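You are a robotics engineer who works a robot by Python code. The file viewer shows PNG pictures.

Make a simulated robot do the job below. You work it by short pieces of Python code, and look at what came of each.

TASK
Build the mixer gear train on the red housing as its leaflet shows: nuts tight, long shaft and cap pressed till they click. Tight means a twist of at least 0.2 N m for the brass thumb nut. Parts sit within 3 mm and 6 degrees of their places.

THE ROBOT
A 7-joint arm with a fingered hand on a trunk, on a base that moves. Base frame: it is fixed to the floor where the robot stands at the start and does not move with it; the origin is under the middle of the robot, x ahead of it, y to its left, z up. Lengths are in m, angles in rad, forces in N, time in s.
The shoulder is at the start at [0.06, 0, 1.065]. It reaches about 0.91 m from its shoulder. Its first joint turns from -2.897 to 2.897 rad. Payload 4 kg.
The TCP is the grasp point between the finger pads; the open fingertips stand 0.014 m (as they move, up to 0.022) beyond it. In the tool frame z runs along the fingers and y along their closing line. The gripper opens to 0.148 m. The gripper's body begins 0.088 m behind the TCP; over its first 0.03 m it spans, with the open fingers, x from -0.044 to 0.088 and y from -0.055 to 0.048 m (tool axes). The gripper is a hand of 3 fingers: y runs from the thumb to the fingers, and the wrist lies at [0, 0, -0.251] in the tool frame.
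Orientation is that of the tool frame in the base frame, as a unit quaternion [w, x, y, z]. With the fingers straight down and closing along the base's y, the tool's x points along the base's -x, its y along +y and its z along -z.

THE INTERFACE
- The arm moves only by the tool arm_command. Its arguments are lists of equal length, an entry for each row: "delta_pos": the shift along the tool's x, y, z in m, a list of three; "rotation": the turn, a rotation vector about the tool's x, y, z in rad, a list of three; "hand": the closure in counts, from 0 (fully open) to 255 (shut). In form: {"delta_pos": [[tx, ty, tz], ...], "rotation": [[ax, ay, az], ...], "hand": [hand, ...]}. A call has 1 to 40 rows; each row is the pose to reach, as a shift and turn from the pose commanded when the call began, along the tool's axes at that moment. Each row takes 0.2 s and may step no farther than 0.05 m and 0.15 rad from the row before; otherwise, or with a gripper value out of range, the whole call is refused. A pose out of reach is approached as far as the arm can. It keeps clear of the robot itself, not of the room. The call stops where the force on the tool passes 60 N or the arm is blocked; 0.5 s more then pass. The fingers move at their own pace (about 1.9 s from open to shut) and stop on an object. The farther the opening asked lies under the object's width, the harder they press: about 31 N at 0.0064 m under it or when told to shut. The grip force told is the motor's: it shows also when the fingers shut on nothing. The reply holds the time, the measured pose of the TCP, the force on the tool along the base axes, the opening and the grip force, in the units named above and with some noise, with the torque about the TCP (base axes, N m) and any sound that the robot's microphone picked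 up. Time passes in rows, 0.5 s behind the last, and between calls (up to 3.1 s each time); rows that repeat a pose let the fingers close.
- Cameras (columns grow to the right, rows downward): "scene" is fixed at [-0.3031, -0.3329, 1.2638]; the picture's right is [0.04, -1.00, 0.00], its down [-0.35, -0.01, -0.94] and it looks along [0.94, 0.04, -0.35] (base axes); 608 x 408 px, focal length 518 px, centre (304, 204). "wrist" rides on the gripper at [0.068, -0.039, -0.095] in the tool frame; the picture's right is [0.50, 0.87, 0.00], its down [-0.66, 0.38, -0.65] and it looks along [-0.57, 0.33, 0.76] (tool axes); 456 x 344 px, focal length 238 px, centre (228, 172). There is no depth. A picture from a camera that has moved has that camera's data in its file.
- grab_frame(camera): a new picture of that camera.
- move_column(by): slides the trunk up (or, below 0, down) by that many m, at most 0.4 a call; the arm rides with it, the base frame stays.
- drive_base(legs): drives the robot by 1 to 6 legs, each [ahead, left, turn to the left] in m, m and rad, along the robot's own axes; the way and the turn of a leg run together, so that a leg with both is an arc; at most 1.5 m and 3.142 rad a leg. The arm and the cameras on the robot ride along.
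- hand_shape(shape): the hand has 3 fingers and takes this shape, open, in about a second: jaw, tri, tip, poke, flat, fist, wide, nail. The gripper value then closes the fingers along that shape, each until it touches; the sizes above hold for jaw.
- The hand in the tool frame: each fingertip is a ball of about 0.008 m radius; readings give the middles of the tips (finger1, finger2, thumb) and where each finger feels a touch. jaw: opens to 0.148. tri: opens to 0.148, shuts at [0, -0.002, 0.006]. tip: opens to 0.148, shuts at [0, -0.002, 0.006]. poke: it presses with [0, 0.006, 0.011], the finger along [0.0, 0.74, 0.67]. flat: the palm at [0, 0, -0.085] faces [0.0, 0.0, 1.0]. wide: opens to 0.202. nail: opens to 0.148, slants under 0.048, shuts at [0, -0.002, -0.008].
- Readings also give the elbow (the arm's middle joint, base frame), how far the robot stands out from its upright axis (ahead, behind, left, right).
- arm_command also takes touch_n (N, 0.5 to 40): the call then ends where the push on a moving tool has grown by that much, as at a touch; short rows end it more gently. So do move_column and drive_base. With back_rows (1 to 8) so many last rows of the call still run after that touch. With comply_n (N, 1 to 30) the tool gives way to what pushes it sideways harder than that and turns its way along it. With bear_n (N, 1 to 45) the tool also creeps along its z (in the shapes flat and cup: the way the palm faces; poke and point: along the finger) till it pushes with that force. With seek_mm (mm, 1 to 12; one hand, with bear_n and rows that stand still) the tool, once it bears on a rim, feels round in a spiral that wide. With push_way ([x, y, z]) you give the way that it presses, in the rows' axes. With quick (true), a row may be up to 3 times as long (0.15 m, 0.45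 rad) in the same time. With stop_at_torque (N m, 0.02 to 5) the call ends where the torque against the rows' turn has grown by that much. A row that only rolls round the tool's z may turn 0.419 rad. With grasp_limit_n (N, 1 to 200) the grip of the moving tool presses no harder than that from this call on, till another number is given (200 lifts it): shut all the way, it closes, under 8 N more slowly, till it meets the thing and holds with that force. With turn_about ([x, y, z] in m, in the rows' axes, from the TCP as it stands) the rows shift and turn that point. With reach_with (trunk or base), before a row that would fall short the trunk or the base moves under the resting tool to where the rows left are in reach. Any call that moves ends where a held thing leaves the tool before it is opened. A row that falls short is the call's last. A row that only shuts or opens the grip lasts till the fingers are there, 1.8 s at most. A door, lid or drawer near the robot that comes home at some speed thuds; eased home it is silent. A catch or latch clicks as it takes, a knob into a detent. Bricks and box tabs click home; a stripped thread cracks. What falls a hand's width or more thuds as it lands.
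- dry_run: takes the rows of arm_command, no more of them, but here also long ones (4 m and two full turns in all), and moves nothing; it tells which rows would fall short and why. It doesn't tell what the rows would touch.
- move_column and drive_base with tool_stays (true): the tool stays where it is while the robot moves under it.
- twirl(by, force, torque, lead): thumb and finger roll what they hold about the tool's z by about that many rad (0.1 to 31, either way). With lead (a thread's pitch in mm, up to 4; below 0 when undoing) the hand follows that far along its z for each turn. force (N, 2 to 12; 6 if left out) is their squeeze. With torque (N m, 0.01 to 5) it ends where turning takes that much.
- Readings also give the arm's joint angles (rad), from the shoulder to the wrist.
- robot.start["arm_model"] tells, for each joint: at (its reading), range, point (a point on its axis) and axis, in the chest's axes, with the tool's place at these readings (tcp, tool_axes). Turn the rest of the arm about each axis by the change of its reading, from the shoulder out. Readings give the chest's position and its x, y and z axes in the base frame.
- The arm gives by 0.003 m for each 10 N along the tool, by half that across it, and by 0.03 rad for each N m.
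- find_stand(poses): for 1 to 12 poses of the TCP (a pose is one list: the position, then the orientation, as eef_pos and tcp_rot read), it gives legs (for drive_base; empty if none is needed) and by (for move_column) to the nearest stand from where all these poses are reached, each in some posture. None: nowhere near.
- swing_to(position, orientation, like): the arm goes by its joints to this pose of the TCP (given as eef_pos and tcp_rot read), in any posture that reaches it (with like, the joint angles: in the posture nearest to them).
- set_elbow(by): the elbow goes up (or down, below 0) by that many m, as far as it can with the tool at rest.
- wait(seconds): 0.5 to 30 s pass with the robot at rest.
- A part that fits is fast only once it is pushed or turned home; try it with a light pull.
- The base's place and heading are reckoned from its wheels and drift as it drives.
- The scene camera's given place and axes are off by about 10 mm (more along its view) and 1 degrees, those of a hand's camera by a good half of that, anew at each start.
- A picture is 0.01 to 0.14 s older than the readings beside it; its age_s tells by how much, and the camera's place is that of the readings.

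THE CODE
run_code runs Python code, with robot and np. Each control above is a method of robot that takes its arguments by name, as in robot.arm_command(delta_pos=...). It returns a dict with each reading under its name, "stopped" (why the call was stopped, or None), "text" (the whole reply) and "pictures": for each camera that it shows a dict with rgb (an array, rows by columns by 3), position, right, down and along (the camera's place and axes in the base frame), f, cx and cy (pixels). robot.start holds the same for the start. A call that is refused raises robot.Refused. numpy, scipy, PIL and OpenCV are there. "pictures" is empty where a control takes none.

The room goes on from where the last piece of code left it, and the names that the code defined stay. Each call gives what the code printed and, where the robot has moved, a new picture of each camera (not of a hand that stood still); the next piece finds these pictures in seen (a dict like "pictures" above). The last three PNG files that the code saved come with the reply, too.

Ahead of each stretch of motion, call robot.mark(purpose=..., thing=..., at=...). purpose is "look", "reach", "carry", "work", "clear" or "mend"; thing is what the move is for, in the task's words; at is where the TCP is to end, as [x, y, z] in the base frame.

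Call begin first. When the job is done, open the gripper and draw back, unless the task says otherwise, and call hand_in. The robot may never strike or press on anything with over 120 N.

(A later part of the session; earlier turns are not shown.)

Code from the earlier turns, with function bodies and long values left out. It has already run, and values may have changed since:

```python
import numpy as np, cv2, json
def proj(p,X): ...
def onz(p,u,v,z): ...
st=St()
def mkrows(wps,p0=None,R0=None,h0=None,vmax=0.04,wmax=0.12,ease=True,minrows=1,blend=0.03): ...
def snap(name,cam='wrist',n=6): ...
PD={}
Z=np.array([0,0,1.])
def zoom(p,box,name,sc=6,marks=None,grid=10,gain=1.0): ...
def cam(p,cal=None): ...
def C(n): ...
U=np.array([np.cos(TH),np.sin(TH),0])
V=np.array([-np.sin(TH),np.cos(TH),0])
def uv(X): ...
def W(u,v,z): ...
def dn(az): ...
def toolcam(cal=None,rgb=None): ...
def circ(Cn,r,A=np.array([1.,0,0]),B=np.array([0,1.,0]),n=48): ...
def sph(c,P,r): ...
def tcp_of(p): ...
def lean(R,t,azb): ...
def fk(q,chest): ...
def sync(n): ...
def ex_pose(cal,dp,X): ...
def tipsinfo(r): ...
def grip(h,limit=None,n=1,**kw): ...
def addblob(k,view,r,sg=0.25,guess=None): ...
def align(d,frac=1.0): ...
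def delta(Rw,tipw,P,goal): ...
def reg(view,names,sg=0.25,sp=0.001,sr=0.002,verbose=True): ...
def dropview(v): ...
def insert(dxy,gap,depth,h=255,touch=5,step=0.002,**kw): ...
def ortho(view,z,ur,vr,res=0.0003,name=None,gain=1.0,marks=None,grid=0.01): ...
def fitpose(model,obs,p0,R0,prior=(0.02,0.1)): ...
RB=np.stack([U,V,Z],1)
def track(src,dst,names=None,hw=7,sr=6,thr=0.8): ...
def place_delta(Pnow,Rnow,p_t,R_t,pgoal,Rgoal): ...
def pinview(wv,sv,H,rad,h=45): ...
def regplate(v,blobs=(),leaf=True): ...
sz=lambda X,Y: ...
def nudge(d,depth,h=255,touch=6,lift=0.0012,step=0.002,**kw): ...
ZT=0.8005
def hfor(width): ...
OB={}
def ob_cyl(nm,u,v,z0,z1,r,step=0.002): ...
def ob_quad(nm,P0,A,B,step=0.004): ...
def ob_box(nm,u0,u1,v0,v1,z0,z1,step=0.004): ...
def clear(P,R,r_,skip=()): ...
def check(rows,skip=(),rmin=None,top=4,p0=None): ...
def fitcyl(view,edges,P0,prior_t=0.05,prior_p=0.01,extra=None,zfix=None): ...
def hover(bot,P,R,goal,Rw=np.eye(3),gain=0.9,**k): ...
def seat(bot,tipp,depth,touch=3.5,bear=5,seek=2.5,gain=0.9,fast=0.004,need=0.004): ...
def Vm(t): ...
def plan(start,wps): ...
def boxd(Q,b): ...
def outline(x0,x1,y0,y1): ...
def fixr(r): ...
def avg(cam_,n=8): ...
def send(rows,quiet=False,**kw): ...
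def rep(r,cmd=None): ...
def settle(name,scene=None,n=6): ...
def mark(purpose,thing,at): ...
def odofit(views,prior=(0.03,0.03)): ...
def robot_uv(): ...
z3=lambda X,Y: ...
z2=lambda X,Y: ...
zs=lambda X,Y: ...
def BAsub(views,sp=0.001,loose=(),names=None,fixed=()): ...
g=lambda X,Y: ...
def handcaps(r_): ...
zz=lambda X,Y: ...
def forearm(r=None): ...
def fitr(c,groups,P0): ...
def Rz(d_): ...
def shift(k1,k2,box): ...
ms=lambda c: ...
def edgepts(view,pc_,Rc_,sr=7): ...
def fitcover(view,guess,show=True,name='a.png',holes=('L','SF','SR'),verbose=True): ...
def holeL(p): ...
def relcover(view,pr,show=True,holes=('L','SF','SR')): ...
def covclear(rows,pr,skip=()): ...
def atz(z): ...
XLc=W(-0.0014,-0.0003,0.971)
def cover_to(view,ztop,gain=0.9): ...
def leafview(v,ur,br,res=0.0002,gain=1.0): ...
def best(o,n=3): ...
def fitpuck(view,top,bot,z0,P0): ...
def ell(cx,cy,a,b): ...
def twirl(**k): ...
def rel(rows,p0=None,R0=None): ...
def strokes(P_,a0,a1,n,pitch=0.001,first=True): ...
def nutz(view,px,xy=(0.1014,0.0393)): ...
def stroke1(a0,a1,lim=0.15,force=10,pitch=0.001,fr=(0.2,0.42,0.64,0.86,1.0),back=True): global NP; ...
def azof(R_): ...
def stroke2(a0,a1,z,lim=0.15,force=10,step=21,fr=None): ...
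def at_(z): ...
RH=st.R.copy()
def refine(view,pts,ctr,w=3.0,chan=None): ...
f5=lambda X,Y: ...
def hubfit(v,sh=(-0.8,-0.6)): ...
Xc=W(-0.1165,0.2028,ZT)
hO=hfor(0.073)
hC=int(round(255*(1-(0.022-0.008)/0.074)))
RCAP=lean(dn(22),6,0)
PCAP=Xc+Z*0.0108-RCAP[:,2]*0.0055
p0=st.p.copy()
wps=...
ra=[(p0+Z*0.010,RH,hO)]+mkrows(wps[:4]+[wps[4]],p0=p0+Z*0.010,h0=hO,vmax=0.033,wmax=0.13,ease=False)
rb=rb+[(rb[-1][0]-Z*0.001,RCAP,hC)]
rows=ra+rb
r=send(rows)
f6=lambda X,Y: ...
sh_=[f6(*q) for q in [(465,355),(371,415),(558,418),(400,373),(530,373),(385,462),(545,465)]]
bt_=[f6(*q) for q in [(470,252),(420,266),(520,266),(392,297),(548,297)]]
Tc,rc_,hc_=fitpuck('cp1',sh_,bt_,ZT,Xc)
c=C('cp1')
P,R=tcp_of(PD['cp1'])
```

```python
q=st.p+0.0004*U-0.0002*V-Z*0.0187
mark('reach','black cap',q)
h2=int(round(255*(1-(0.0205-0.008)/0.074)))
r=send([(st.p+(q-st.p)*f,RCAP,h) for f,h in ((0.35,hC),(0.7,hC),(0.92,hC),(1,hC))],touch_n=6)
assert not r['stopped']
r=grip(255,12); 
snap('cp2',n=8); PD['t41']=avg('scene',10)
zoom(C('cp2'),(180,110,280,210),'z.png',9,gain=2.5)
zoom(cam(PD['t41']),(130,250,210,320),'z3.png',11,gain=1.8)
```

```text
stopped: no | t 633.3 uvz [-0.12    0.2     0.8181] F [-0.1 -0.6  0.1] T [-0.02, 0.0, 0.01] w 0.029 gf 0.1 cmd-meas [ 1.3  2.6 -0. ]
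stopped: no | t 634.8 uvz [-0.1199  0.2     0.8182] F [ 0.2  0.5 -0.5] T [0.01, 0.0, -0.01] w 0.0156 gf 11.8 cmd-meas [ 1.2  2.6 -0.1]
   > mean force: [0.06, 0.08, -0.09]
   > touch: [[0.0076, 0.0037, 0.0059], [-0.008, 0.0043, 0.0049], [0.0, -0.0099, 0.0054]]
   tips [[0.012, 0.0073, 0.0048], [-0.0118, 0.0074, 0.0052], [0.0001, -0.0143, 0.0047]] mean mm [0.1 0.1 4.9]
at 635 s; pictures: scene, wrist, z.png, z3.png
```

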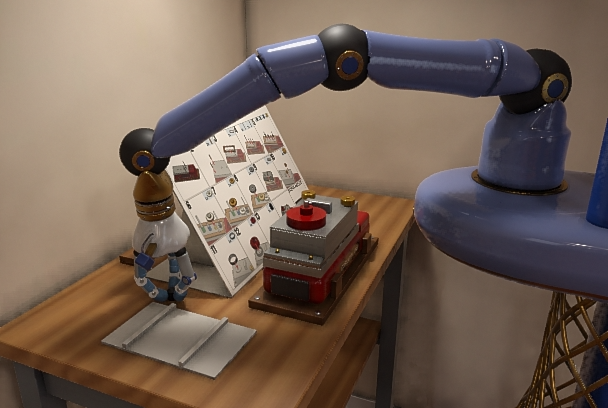

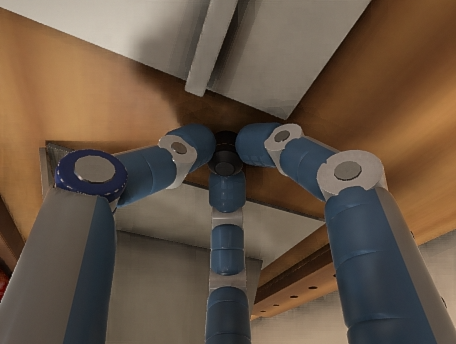

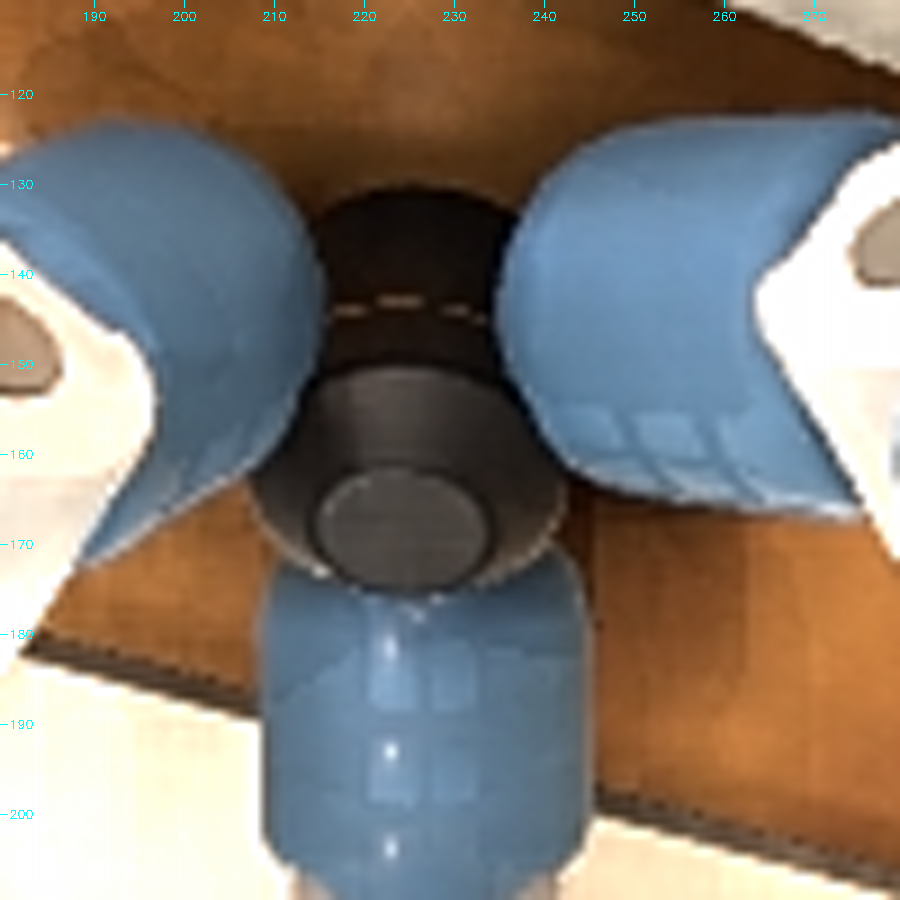

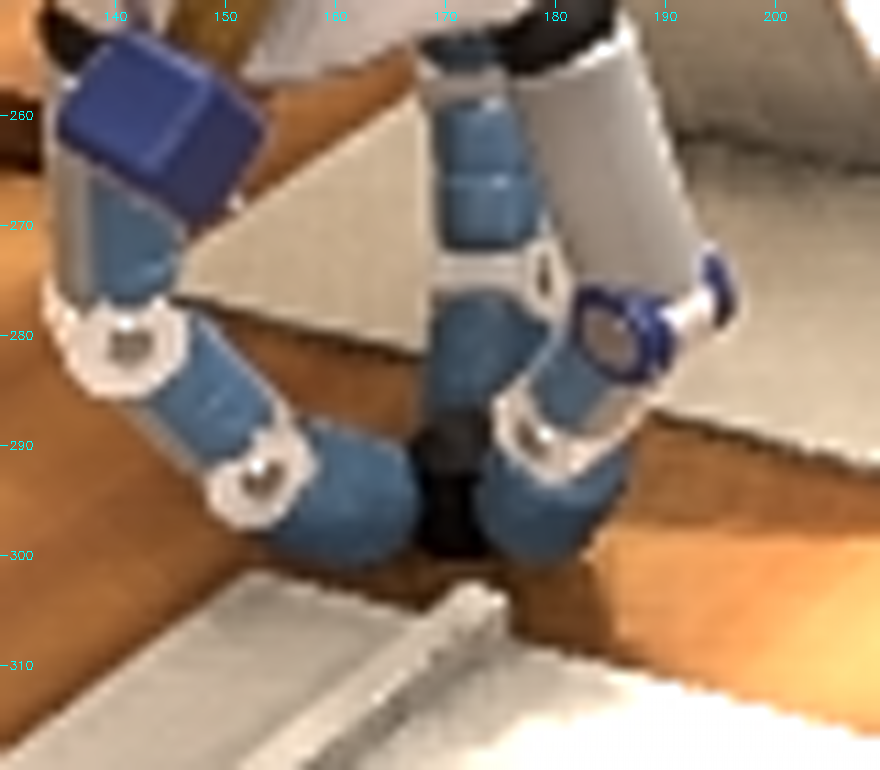

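```python
f9=lambda X,Y:(X/9+179.5,Y/9+109.5)
cflat=[f9(*q) for q in [(311,533),(495,530),(402,465),(403,597),(338,484),(468,484),(338,579),(468,578)]]
csh=[f9(*q) for q in [(405,366),(350,374),(465,374),(249,490),(567,492),(275,548),(540,548)]]
cbt=[f9(*q) for q in [(412,184),(355,195),(470,195)]]
P,R=tcp_of(PD['cp2']); print(uv(P),uv(PD['cp2']['eef']))
for rr in (0.0086,0.0088,0.009):
    k=rr/0.0086
    Tc2,axc=fitcyl('cp2',[(0,0.0048*k,cflat),(0.0038*k,rr,csh),(0.0195*k,rr,cbt)],W(-0.119,0.2,0.820),prior_t=0.02)
    print('   tool',(R.T@(Tc2-P)).round(4),'bottom',uv(Tc2-axc*0.0195*k))
sync('cp2'); OB.pop('cap',None)
RP=Rz(38)@RCAP; print(azof(RP),np.degrees(RB.T@RP[:,2]).round(1))
p0=st.p.copy()
gp=XLc+Z*(0.017+0.0045)
wps=[(p0+Z*0.035-U*0.012,RCAP),(W(-0.150,0.172,0.888),RCAP),(W(-0.135,0.10,0.96),Rz(14)@RCAP),(W(-0.06,0.03,1.003),Rz(32)@RCAP),(gp+Z*0.007-U*0.008+V*0.004,RP),(gp,RP)]
r1=[(p0+Z*0.005-U*0.0005,RCAP,255),(p0+Z*0.016-U*0.003,RCAP,255)]
rows=r1+mkrows(wps,p0=r1[-1][0],vmax=0.033)
print(len(rows)); check(rows,rmin=0.015,top=6); print(robot.dry_run(**rel(rows))['text'])
for p_,R_,h_ in rows: print(uv(p_),round(azof(R_)),round(h_), [(a,float(b),c_) for a,b,c_ in best(clear(p_,R_,0.015),2)])
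print(best(clear(XLc+Z*(0.017-0.011),RP,0.0145,('shL',)),4))
```

```text
[-0.1172  0.1993  0.8177] [-0.1199  0.2     0.8182]
fit: top [-0.119   0.1977  0.8221] axis tilt deg (u,v) [-1.9 -0. ] rms px 0.25 sd mm [0.4 0.1 0.4] deg [0.6 0.4]
   tool [ 0.0012 -0.0018 -0.0046] bottom [-0.1184  0.1977  0.8027]
fit: top [-0.1172  0.1983  0.8203] axis tilt deg (u,v) [-1.9 -0. ] rms px 0.25 sd mm [0.4 0.1 0.4] deg [0.6 0.4]
   tool [-0.0003 -0.001  -0.0027] bottom [-0.1166  0.1983  0.8004]
fit: top [-0.1155  0.1989  0.8185] axis tilt deg (u,v) [-1.9 -0. ] rms px 0.25 sd mm [0.4 0.1 0.4] deg [0.6 0.4]
   tool [-0.0018 -0.0002 -0.0007] bottom [-0.1148  0.1989  0.7981]
60.11026335480787 [  4.7   3.7 -57. ]
14
  clear mm: [('tray', np.float64(10.5), 'f1tip', 0), ('shL', np.float64(10.6), 'f1tip', 13), ('leafback', np.float64(11.1), 'f2lobe', 1), ('leaflet', np.float64(13.7), 'f2lobe', 1), ('rail2', np.float64(17.4), 'thtip', 0), ('leafbase', np.float64(17.5), 'f2tip', 0)]
every row is in reach
fingertips at the last pose, as now bent (base frame): [[0.486, -0.293, 0.986], [0.509, -0.289, 0.989], [0.501, -0.313, 0.987]]
[-0.1177  0.1993  0.8227] 22 255 [('tray', 10.5, 'f1tip'), ('leafback', 12.8, 'f2lobe')]
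[-0.1202  0.1993  0.8337] 22 255 [('leafback', 11.1, 'f2lobe'), ('leaflet', 13.7, 'f2lobe')]
[-0.1279  0.1993  0.8501] 22 255 [('leafback', 13.4, 'f2lobe'), ('leaflet', 15.1, 'f2lobe')]
[-0.1419  0.1826  0.8743] 22 255 [('leafback', 20.9, 'f2prox'), ('leaflet', 22.9, 'f2prox')]
[-0.148   0.1623  0.8977] 24 255 [('leaflet', 18.8, 'f2prox'), ('leafback', 19.0, 'f2prox')]
[-0.1432  0.1393  0.9207] 28 255 [('leaflet', 28.1, 'f2prox'), ('leafback', 31.1, 'f2prox')]
[-0.1384  0.1162  0.9438] 33 255 [('leaflet', 51.2, 'f2prox'), ('leafback', 55.0, 'f2prox')]
[-0.1284  0.0938  0.9638] 38 255 [('leaflet', 72.8, 'f2mid'), ('leafback', 76.6, 'f2mid')]
[-0.1061  0.073   0.9766] 43 255 [('hub', 71.2, 'thmid'), ('ring', 78.0, 'thmid')]
[-0.0839  0.0523  0.9893] 48 255 [('hub', 52.1, 'thtip'), ('ring', 60.3, 'thtip')]
[-0.0616  0.0315  1.0021] 54 255 [('shL', 45.7, 'thtip'), ('hubboss', 48.1, 'thtip')]
[-0.0329  0.0159  1.0011] 57 255 [('shL', 21.8, 'thtip'), ('hubboss', 28.7, 'thtip')]
[-0.0096  0.0038  0.9995] 60 255 [('shL', 15.9, 'thtip'), ('hubboss', 25.0, 'thtip')]
[-0.0014 -0.0003  0.9925] 60 255 [('shL', 10.6, 'f1tip'), ('hubboss', 17.7, 'f1tip')]
[('hubboss', np.float64(3.0), 'f1tip'), ('hubpin', np.float64(6.9), 'thtip'), ('hub', np.float64(13.4), 'f1tip'), ('ring', np.float64(19.5), 'f1tip')]
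at 635 s; pictures: scene, wrist
```

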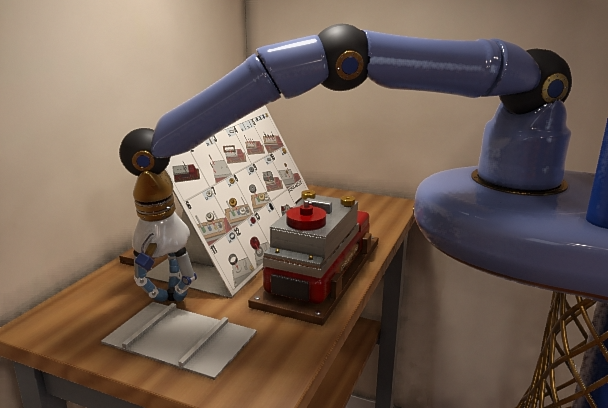

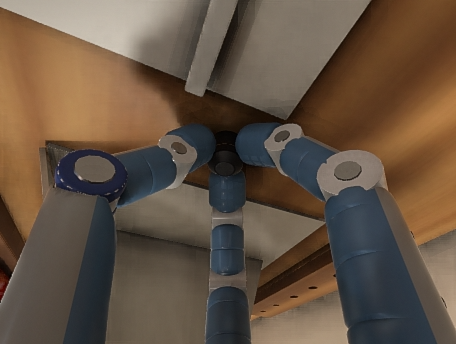

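```python
gp=XLc+Z*(0.0173+0.0047)-U*0.0011+V*0.0004
wps=[(p0+Z*0.035-U*0.012,RCAP),(W(-0.150,0.172,0.888),RCAP),(W(-0.135,0.10,0.96),Rz(14)@RCAP),(W(-0.06,0.03,1.003),Rz(32)@RCAP),(gp+Z*0.007-U*0.008+V*0.004,RP),(gp,RP)]
rows=r1+mkrows(wps,p0=r1[-1][0],vmax=0.033)
rows=rows[:-1]+[(gp+Z*0.002-U*0.001,RP,255),(gp,RP,255)]
mark('carry','black cap',gp-Z*0.015)
r=send(rows); tipsinfo(r)
settle('cp3','t42',n=8)
print(shift('cp2','cp3',(212,155,237,178)))
try: regplate('cp3')
except Exception as e: print('ERR',e)
P,R=tcp_of(PD['cp3']); print('tcp',uv(P),'eef',uv(PD['cp3']['eef']),'tilt',np.degrees(RB.T@R[:,2])[:2].round(2))
c=C('cp3')
zoom(c,(180,90,280,190),'z.png',9,[proj(c,circ(XLc-Z*0.011,0.0105,U,V,n=60)),proj(c,circ(XLc-Z*0.011,0.005,U,V,n=60))],gain=2.0)
zoom(cam(PD['t42']),(280,170,335,225),'z3.png',16,gain=1.5)
```

```text
stopped: no | t 638.3 uvz [-0.0044  0.001   0.9926] F [ 0.2  0.5 -0.6] T [0.0, 0.02, 0.0] w 0.0156 gf 12.3 cmd-meas [ 1.9 -0.9  0.4]
   > touch: [[0.0082, 0.0031, 0.0055], [-0.0073, 0.0037, 0.0051], [-0.0002, -0.0104, 0.0051]]
   tips [[0.0116, 0.0054, 0.0049], [-0.0118, 0.0074, 0.0052], [0.0001, -0.0143, 0.0047]] mean mm [-0.  -0.5  4.9]
(-0.35, 0.26, 0.8)
leaf pts 16
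reg cp3 [0.59 0.74 0.03] [ 0.   -0.   -0.01] res [0.1  0.06 0.16 0.17 0.06 0.09 0.14 0.16 0.12 0.07 0.18 0.07 0.04 0.04 0.2  0.06]
tcp [-0.0023  0.0025  0.9926] eef [-0.0045  0.0011  0.9926] tilt [5.04 3.68]
at 639 s; pictures: scene, wrist, z.png, z3.png
```

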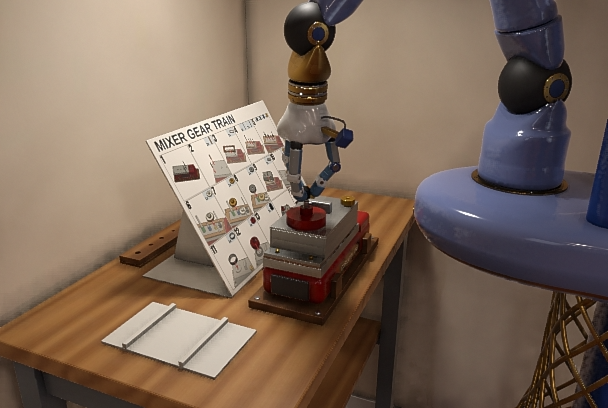

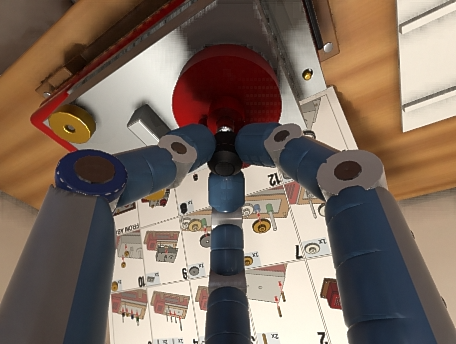

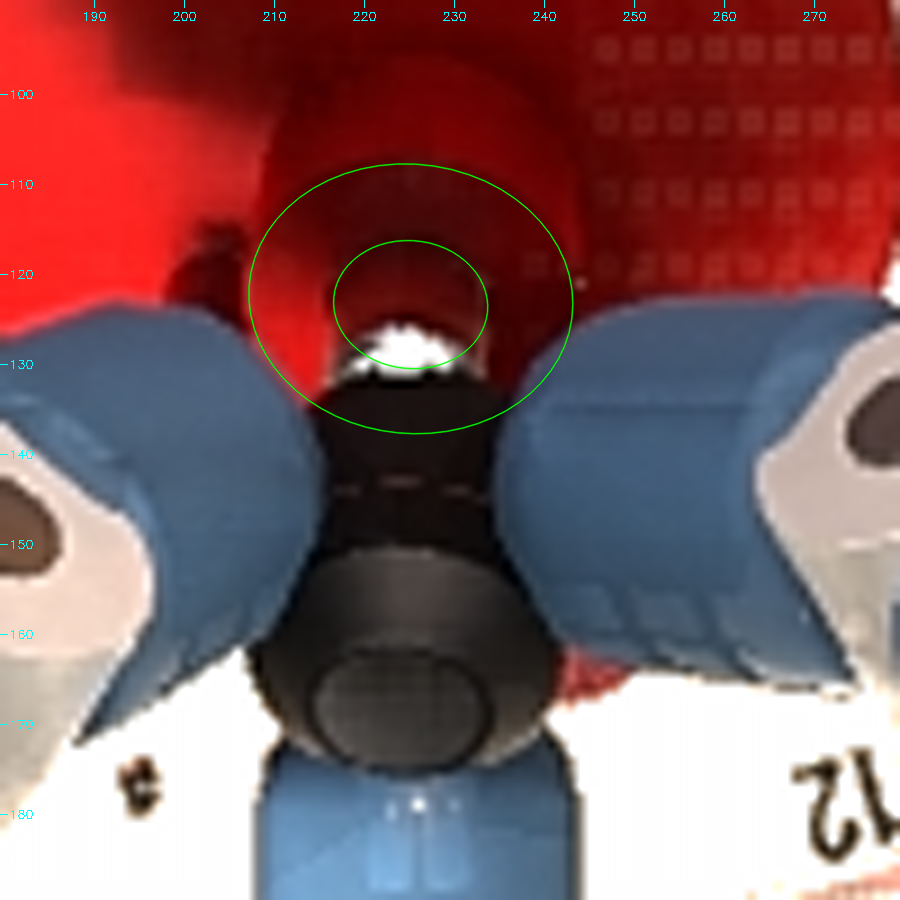

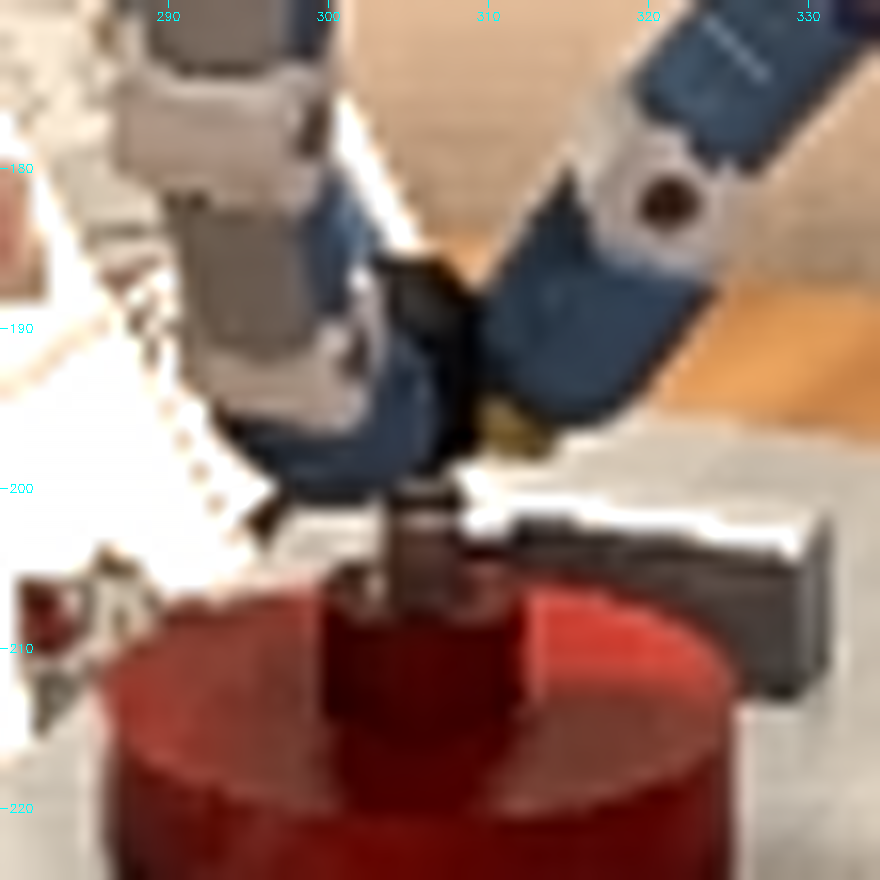

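```python
c=C('cp3')
fl3=refine('cp3',[np.array(p)+[-0.3,0.2] for p in cflat],np.array([224.,168.5]),1.0)
cflat3=[tuple(np.array(p)+[-0.3,0.2]) for p in cflat]
csh3=[f9(*q) for q in [(402,547),(350,555),(460,555),(246,670),(564,672),(275,735),(535,735)]]
csh3=[(x,y-20) for x,y in csh3]
cflat3=[(lambda a:(a[0],a[1]-20))(f9(*q)) for q in [(309,713),(493,710),(400,647),(401,777),(336,665),(466,665),(336,760),(466,759)]]
cbt3=[(lambda a:(a[0],a[1]-20))(f9(*q)) for q in [(405,369),(350,378),(470,381)]]
k=0.0088/0.0086
Tc3,axc=fitcyl('cp3',[(0,0.0048*k,cflat3),(0.0038*k,0.0088,csh3),(0.0195*k,0.0088,cbt3)],P+Z*0.0027,prior_t=0.02)
Bc=Tc3-axc*0.0195*k; print('cap bottom',uv(Bc),'tool',(R.T@(Tc3-P)).round(4))
hubtop=circ(W(-0.0016,-0.0005,0.949),0.0333,U,V,n=90); hubbot=circ(W(-0.0016,-0.0005,0.9317),0.0333,U,V,n=90)
zoom(c,(160,30,300,180),'z.png',6,[proj(c,hubtop),proj(c,hubbot),proj(c,circ(W(-0.0016,-0.0005,0.9698),0.005,U,V,n=50)),proj(c,circ(Bc,0.0088,U,V,n=50))],gain=2.0)
s=cam(PD['t42'])
zoom(s,(290,178,325,213),'z3.png',25,[proj(s,circ(Bc,0.0088,U,V,n=50)),proj(s,circ(Tc3,0.0049,U,V,n=50)),proj(s,circ(XLc,0.005,U,V,n=50)),proj(s,circ(XLc-Z*0.011,0.0105,U,V,n=50))],gain=2.0)
```

```text
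fit: top [-0.0015  0.0018  0.9952] axis tilt deg (u,v) [-2.2 -1.5] rms px 0.28 sd mm [0.3 0.2 0.4] deg [0.6 0.5]
cap bottom [-0.0008  0.0023  0.9752] tool [-0.0006 -0.001  -0.0025]
at 639 s; pictures: z.png, z3.png
```

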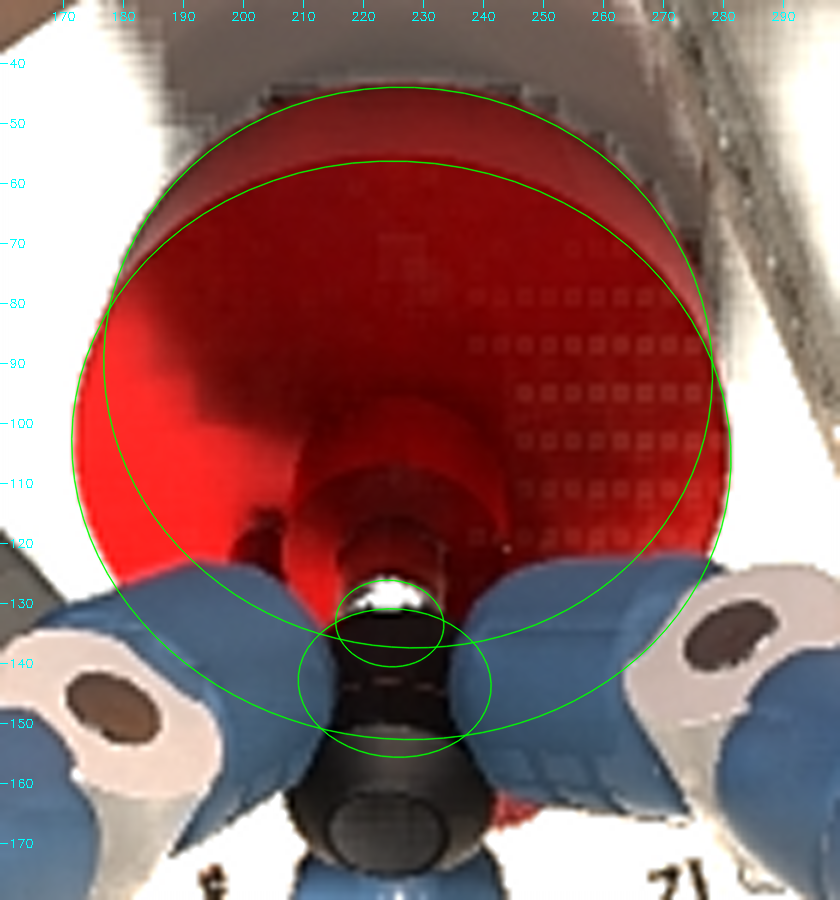

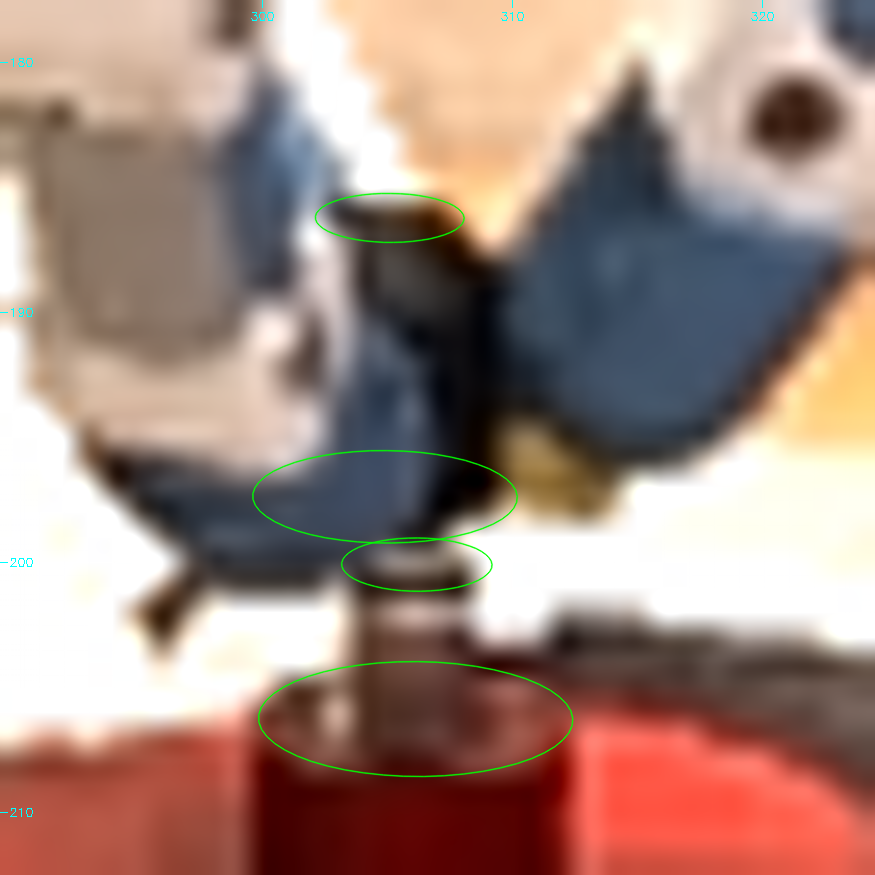

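```python
f15=lambda X,Y:(X/15+199.5,Y/15+99.5)
cf1=[f15(*q) for q in [(277,690),(537,688),(406,588),(408,788),(315,618),(498,617),(316,760),(499,758)]]
cs1=[f15(*q) for q in [(410,436),(320,450),(500,455),(175,600),(645,610),(215,710),(600,725)]]
cb1=[f15(*q) for q in [(425,181),(330,200),(520,200)]]
T1,a1=fitcyl('cp1',[(0,0.0048*k,cf1),(0.0038*k,0.0088,cs1),(0.0195*k,0.0088,cb1)],W(-0.118,0.2,0.820),prior_t=0.05)
T3,a3=fitcyl('cp3',[(0,0.0048*k,cflat3),(0.0038*k,0.0088,csh3),(0.0195*k,0.0088,cbt3)],P+Z*0.0027,prior_t=0.05)
print(uv(T3-a3*0.02))
```

```text
fit: top [-0.1171  0.2013  0.8173] axis tilt deg (u,v) [0.8 0.6] rms px 0.14 sd mm [0.5 0.1 0.6] deg [0.8 0.5]
fit: top [-0.0016  0.0017  0.9952] axis tilt deg (u,v) [-2.7 -1.6] rms px 0.27 sd mm [0.3 0.2 0.4] deg [0.6 0.6]
[-0.0007  0.0022  0.9753]
at 639 s; pictures: none, as the robot has not moved
```

```python
XS=W(-0.0016,-0.0005,0.971)
B3=T3-a3*0.02+V*0.0002
Rw=align(-a3,0.95)
mark('carry','black cap',XS+Z*0.006)
r=hover(B3,P,R,XS+Z*0.0025,Rw=Rw,gain=0.85)
settle('cp4','t43',n=8)
def capfit(v):
    sx,sy,sc_=shift('cp3',v,(212,155,237,178)); print('shift',sx,sy,sc_)
    try: regplate(v)
    except Exception as e: print('ERR',e)
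    P,R=tcp_of(PD[v]); print('tcp',uv(P),'eef',uv(PD[v]['eef']),'tilt',np.degrees(RB.T@R[:,2])[:2].round(2))
    mv=lambda L:[(x+sx,y+sy) for x,y in L]
    T,a=fitcyl(v,[(0,0.0048*k,mv(cflat3)),(0.0038*k,0.0088,mv(csh3)),(0.0195*k,0.0088,mv(cbt3))],P+Z*0.0027,prior_t=0.05)
    B=T-a*0.02; print('cap bottom',uv(B),'offset mm',((uv(B)-uv(XS))*1e3).round(1)); return P,R,T,a,B
P,R,T4,a4,B4=capfit('cp4')
c=C('cp4')
zoom(c,(160,30,300,180),'z.png',6,[proj(c,hubtop),proj(c,hubbot),proj(c,circ(XS-Z*0.0012,0.005,U,V,n=50)),proj(c,circ(B4,0.0088,U,V,n=50))],gain=2.0)
s=cam(PD['t43'])
zoom(s,(290,178,325,213),'z3.png',25,[proj(s,circ(B4,0.0088,U,V,n=50)),proj(s,circ(T4,0.0049,U,V,n=50)),proj(s,circ(XS-Z*0.011,0.0105,U,V,n=50))],gain=1.3)
```

```text
stopped: no | t 639.8 uvz [-0.0044 -0.      0.9926] F [-1.  -0.2  0.1] T [0.02, -0.01, 0.02] w 0.0156 gf 11.8 cmd-meas [ 1.7 -2.  -1.3]
   > touch: [[0.0074, 0.0023, 0.0051], [-0.0077, 0.0037, 0.0053], [-0.0003, -0.0092, 0.0052]]
shift 0.06 0.14 0.85
leaf pts 16
reg cp4 [ 0.52  0.77 -0.34] [ 0.01 -0.04  0.04] res [0.03 0.1  0.12 0.07 0.05 0.06 0.11 0.02 0.27 0.07 0.02 0.17 0.01 0.1  0.12 0.16]
tcp [-0.0028  0.0006  0.992 ] eef [-0.0044  0.0001  0.9925] tilt [2.02 2.01]
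fit: top [-0.002  -0.      0.9947] axis tilt deg (u,v) [0.2 0. ] rms px 0.27 sd mm [0.3 0.2 0.4] deg [0.6 0.6]
cap bottom [-0.002  -0.      0.9747] offset mm [-0.4  0.5  3.7]
at 640 s; pictures: scene, wrist, z.png, z3.png
```

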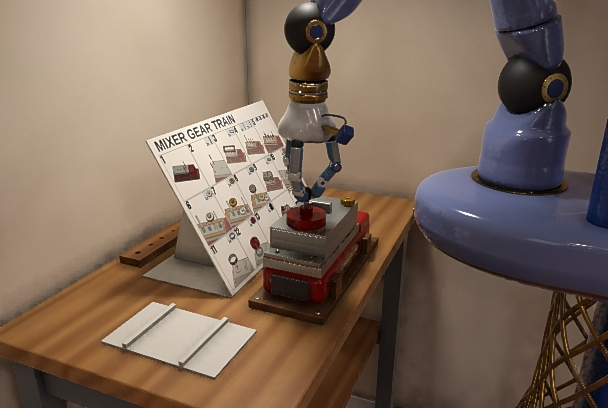

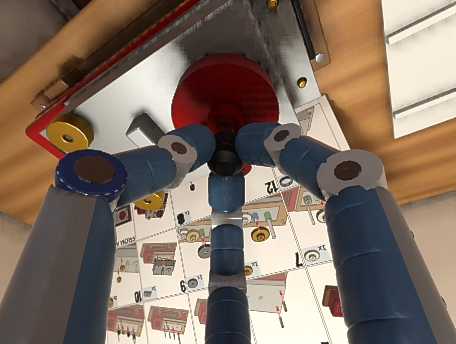

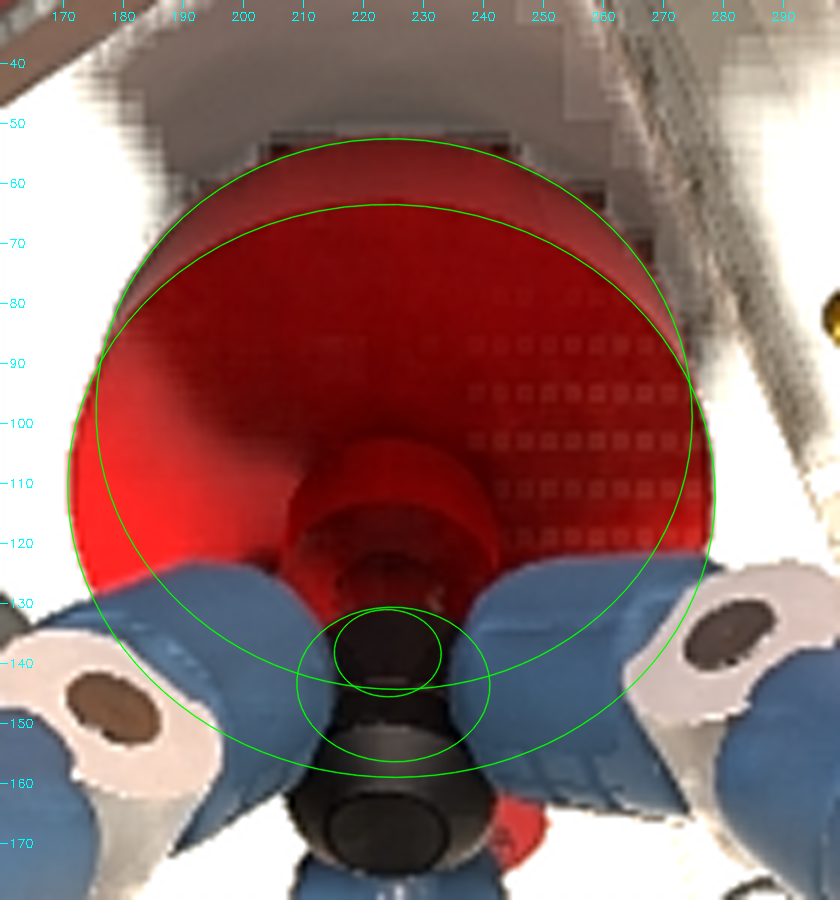

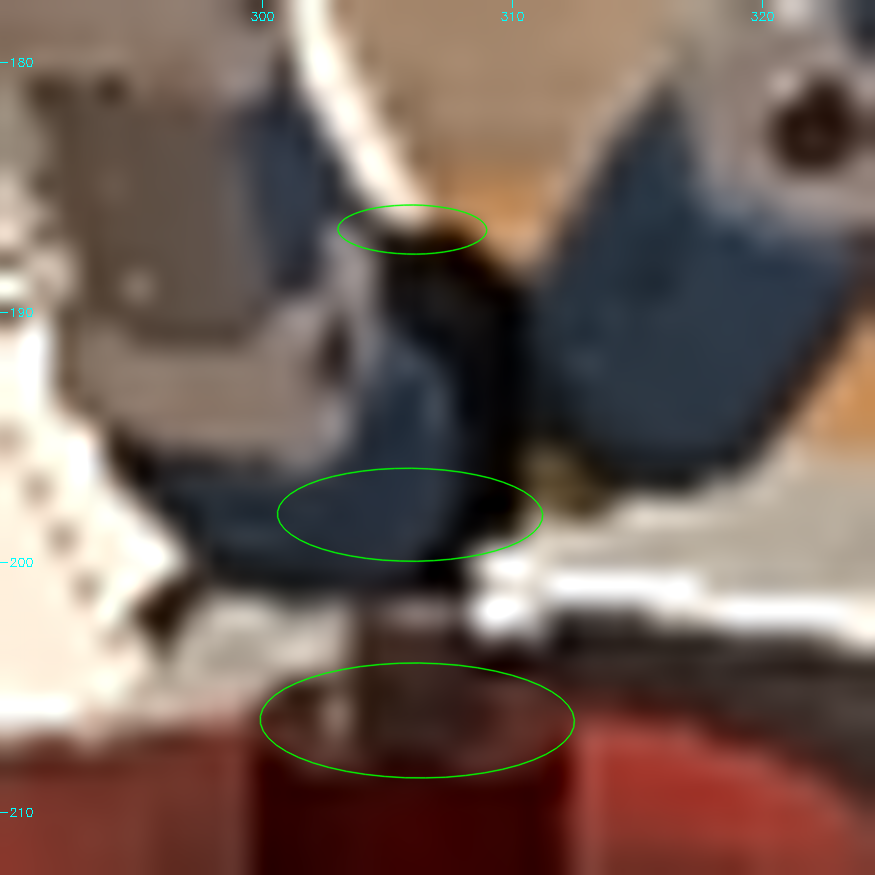

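```python
q=st.p-V*0.0006+U*0.0001
z0=st.last['eef_pos'][2]; zc0=z0
mark('work','black cap',q-Z*0.0147)
xs=np.arange(0.0015,0.0181,0.0015)
r=send([(q-Z*x,st.R,st.hand) for x in xs],touch_n=5); tipsinfo(r); print('down',z0-r['eef_pos'][2]); print(r['text'][-300:])
snap('cp5',n=8); PD['t44']=avg('scene',10)
P,R,T5,a5,B5=capfit('cp5')
c=C('cp5')
zoom(c,(160,50,300,190),'z.png',6,[proj(c,hubtop),proj(c,circ(B5,0.0088,U,V,n=50))],gain=2.0)
s=cam(PD['t44'])
zoom(s,(290,178,325,213),'z3.png',25,gain=1.6)
```

```text
stopped: stopped in row 10: the force on the tool changed by as much as was asked; the commanded po | t 642.9 uvz [-0.004  -0.0001  0.9787] F [1.  0.1 1.7] T [0.0, 0.0, -0.02] w 0.0162 gf 10.9 cmd-meas [ 1.5 -2.5 -5.4]
   > touch: [[0.0073, 0.0028, 0.0057], [-0.0077, 0.0031, 0.0052], [0.0, -0.0102, 0.0049]]
   tips [[0.0116, 0.0054, 0.0049], [-0.0118, 0.0056, 0.0056], [0.0001, -0.0143, 0.0047]] mean mm [-0.  -1.1  5.1]
down 0.013800000000000034
ut: [0.438, 0.343, 0.327, 0.299]
chest position: [0.5635, -0.732, 1.1559]
chest axes: [[0.3307, 0.9437, 0.0], [-0.9437, 0.3307, 0.0], [0.0, 0.0, 1.0]]
stopped in row 10: the force on the tool changed by as much as was asked; the commanded pose now lies on the row's line, as far along as the tool got
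shift 0.01 0.24 0.83
leaf pts 16
reg cp5 [-0.09  1.21 -0.  ] [-0.   -0.08  0.06] res [0.05 0.05 0.1  0.12 0.06 0.01 0.09 0.07 0.18 0.1  0.08 0.04 0.1  0.01 0.01 0.16]
tcp [-0.003   0.0003  0.9793] eef [-0.004  -0.0001  0.9787] tilt [2.06 2.1 ]
fit: top [-0.0021 -0.0004  0.9821] axis tilt deg (u,v) [ 0.1 -0.1] rms px 0.27 sd mm [0.3 0.2 0.4] deg [0.6 0.6]
cap bottom [-0.0022 -0.0004  0.9621] offset mm [-0.6  0.1 -8.9]
at 643 s; pictures: scene, wrist, z.png, z3.png
```

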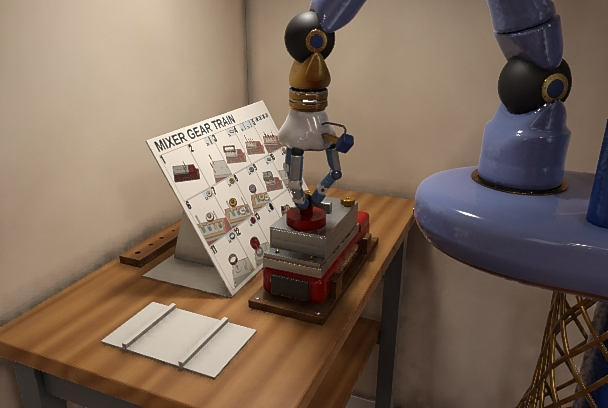

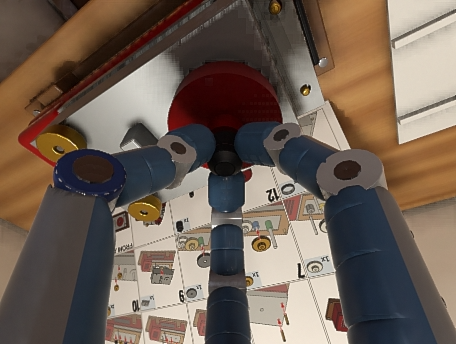

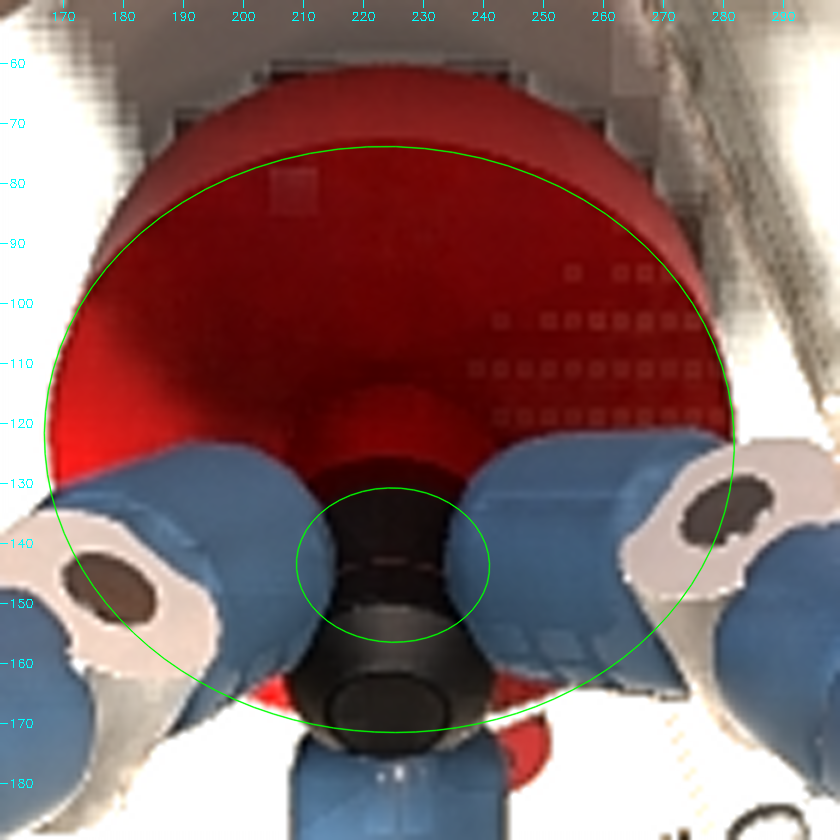

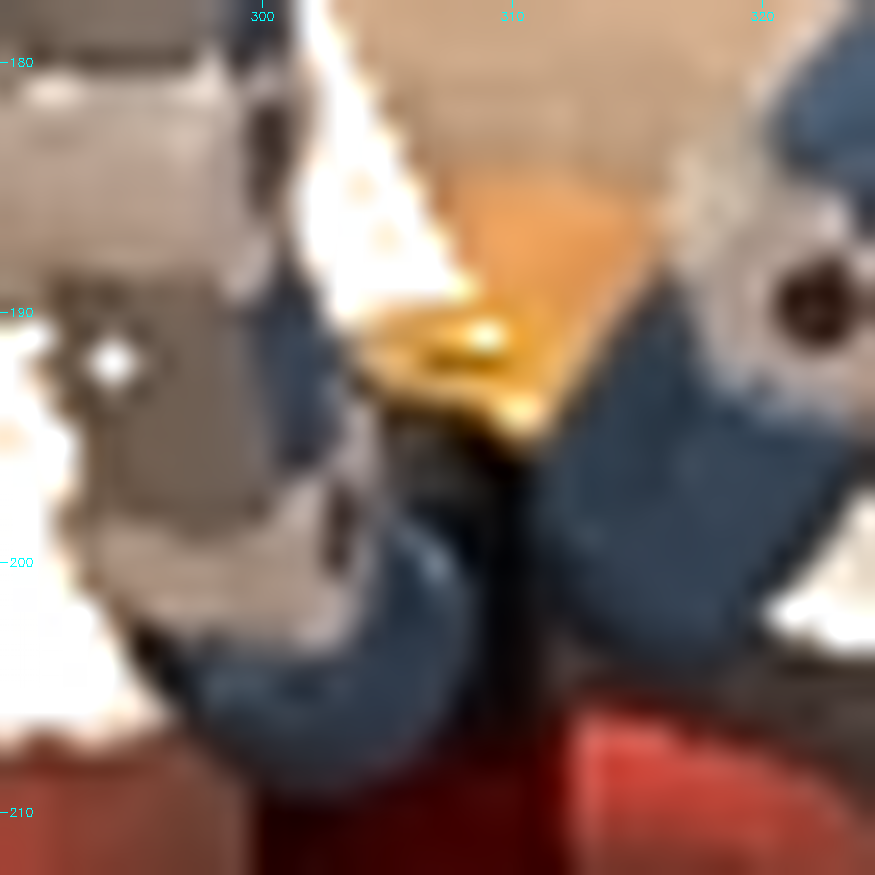

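```python
mark('work','black cap',st.p-Z*0.002)
z0=st.last['eef_pos'][2]
xs=np.arange(0.001,0.0101,0.001)
r=send([(st.p-Z*x,st.R,255) for x in xs],touch_n=16,grasp_limit_n=20); tipsinfo(r); print('down',z0-r['eef_pos'][2]); print(r['text'])
snap('cp6',n=8); PD['t45']=avg('scene',10)
P,R,T6,a6,B6=capfit('cp6')
c=C('cp6')
zoom(c,(160,50,300,190),'z.png',6,[proj(c,hubtop),proj(c,circ(B6,0.0088,U,V,n=50))],gain=2.0)
zoom(cam(PD['t45']),(290,178,325,213),'z3.png',25,gain=1.6)
```

```text
stopped: no | t 645.2 uvz [-0.005  -0.001   0.9764] F [ 1.8 -0.9 13.9] T [-0.01, -0.01, -0.02] w 0.0169 gf 19.9 cmd-meas [ 0.9  0.9 -7.7]
   > touch: [[0.0078, 0.0035, 0.0042], [-0.0081, 0.0036, 0.0038], [-0.0002, -0.0099, 0.004]]
   > heard: snap
   tips [[0.0113, 0.0061, 0.0046], [-0.0118, 0.0056, 0.0056], [0.0001, -0.0143, 0.0047]] mean mm [-0.1 -0.9  5. ]
down 0.0022999999999999687
t: 645.2
eef_pos: [0.4964, -0.3001, 0.9764]
tcp_rot: [0.024, -0.086, 0.996, 0.011]
ft_force: [1.4, -1.5, 13.9]
torque: [-0.01, -0.01, -0.02]
gripper_width: 0.0169
gripper_force: 19.9
shape: tip
fingertips: [[0.0113, 0.0061, 0.0046], [-0.0118, 0.0056, 0.0056], [0.0001, -0.0143, 0.0047]]
touch: [[0.0078, 0.0035, 0.0042], [-0.0081, 0.0036, 0.0038], [-0.0002, -0.0099, 0.004]]
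joint angles: [-0.62, 0.361, -0.026, 2.112, -0.066, 0.66, 0.136]
elbow: [0.5415, -0.5276, 1.458]
joints allow a turn about the tool's z of: [3.84, -4.014]
trunk travel left (down, up): [-0.591, -0.001]
robot x, y, heading: [0.5618, -0.7304, 1.23]
stands out: [0.437, 0.343, 0.327, 0.299]
chest position: [0.5612, -0.7322, 1.1555]
chest axes: [[0.3307, 0.9437, 0.0007], [-0.9437, 0.3307, 0.0003], [0.0001, -0.0007, 1.0]]
heard: snap
shift -0.3 4.37 0.75
leaf pts 16
reg cp6 [ 0.37  1.03 -0.46] [ 0.02 -0.05  0.05] res [0.06 0.09 0.14 0.1  0.12 0.04 0.08 0.04 0.25 0.11 0.08 0.18 0.12 0.03 0.02 0.11]
tcp [-0.003 -0.     0.976] eef [-0.005  -0.001   0.9764] tilt [2.03 2.19]
fit: top [-0.0014  0.0004  0.9802] axis tilt deg (u,v) [-0.3 -0.9] rms px 0.27 sd mm [0.3 0.2 0.4] deg [0.6 0.6]
cap bottom [-0.0012  0.0007  0.9602] offset mm [  0.4   1.2 -10.8]
at 645 s; pictures: scene, wrist, z.png, z3.png
```

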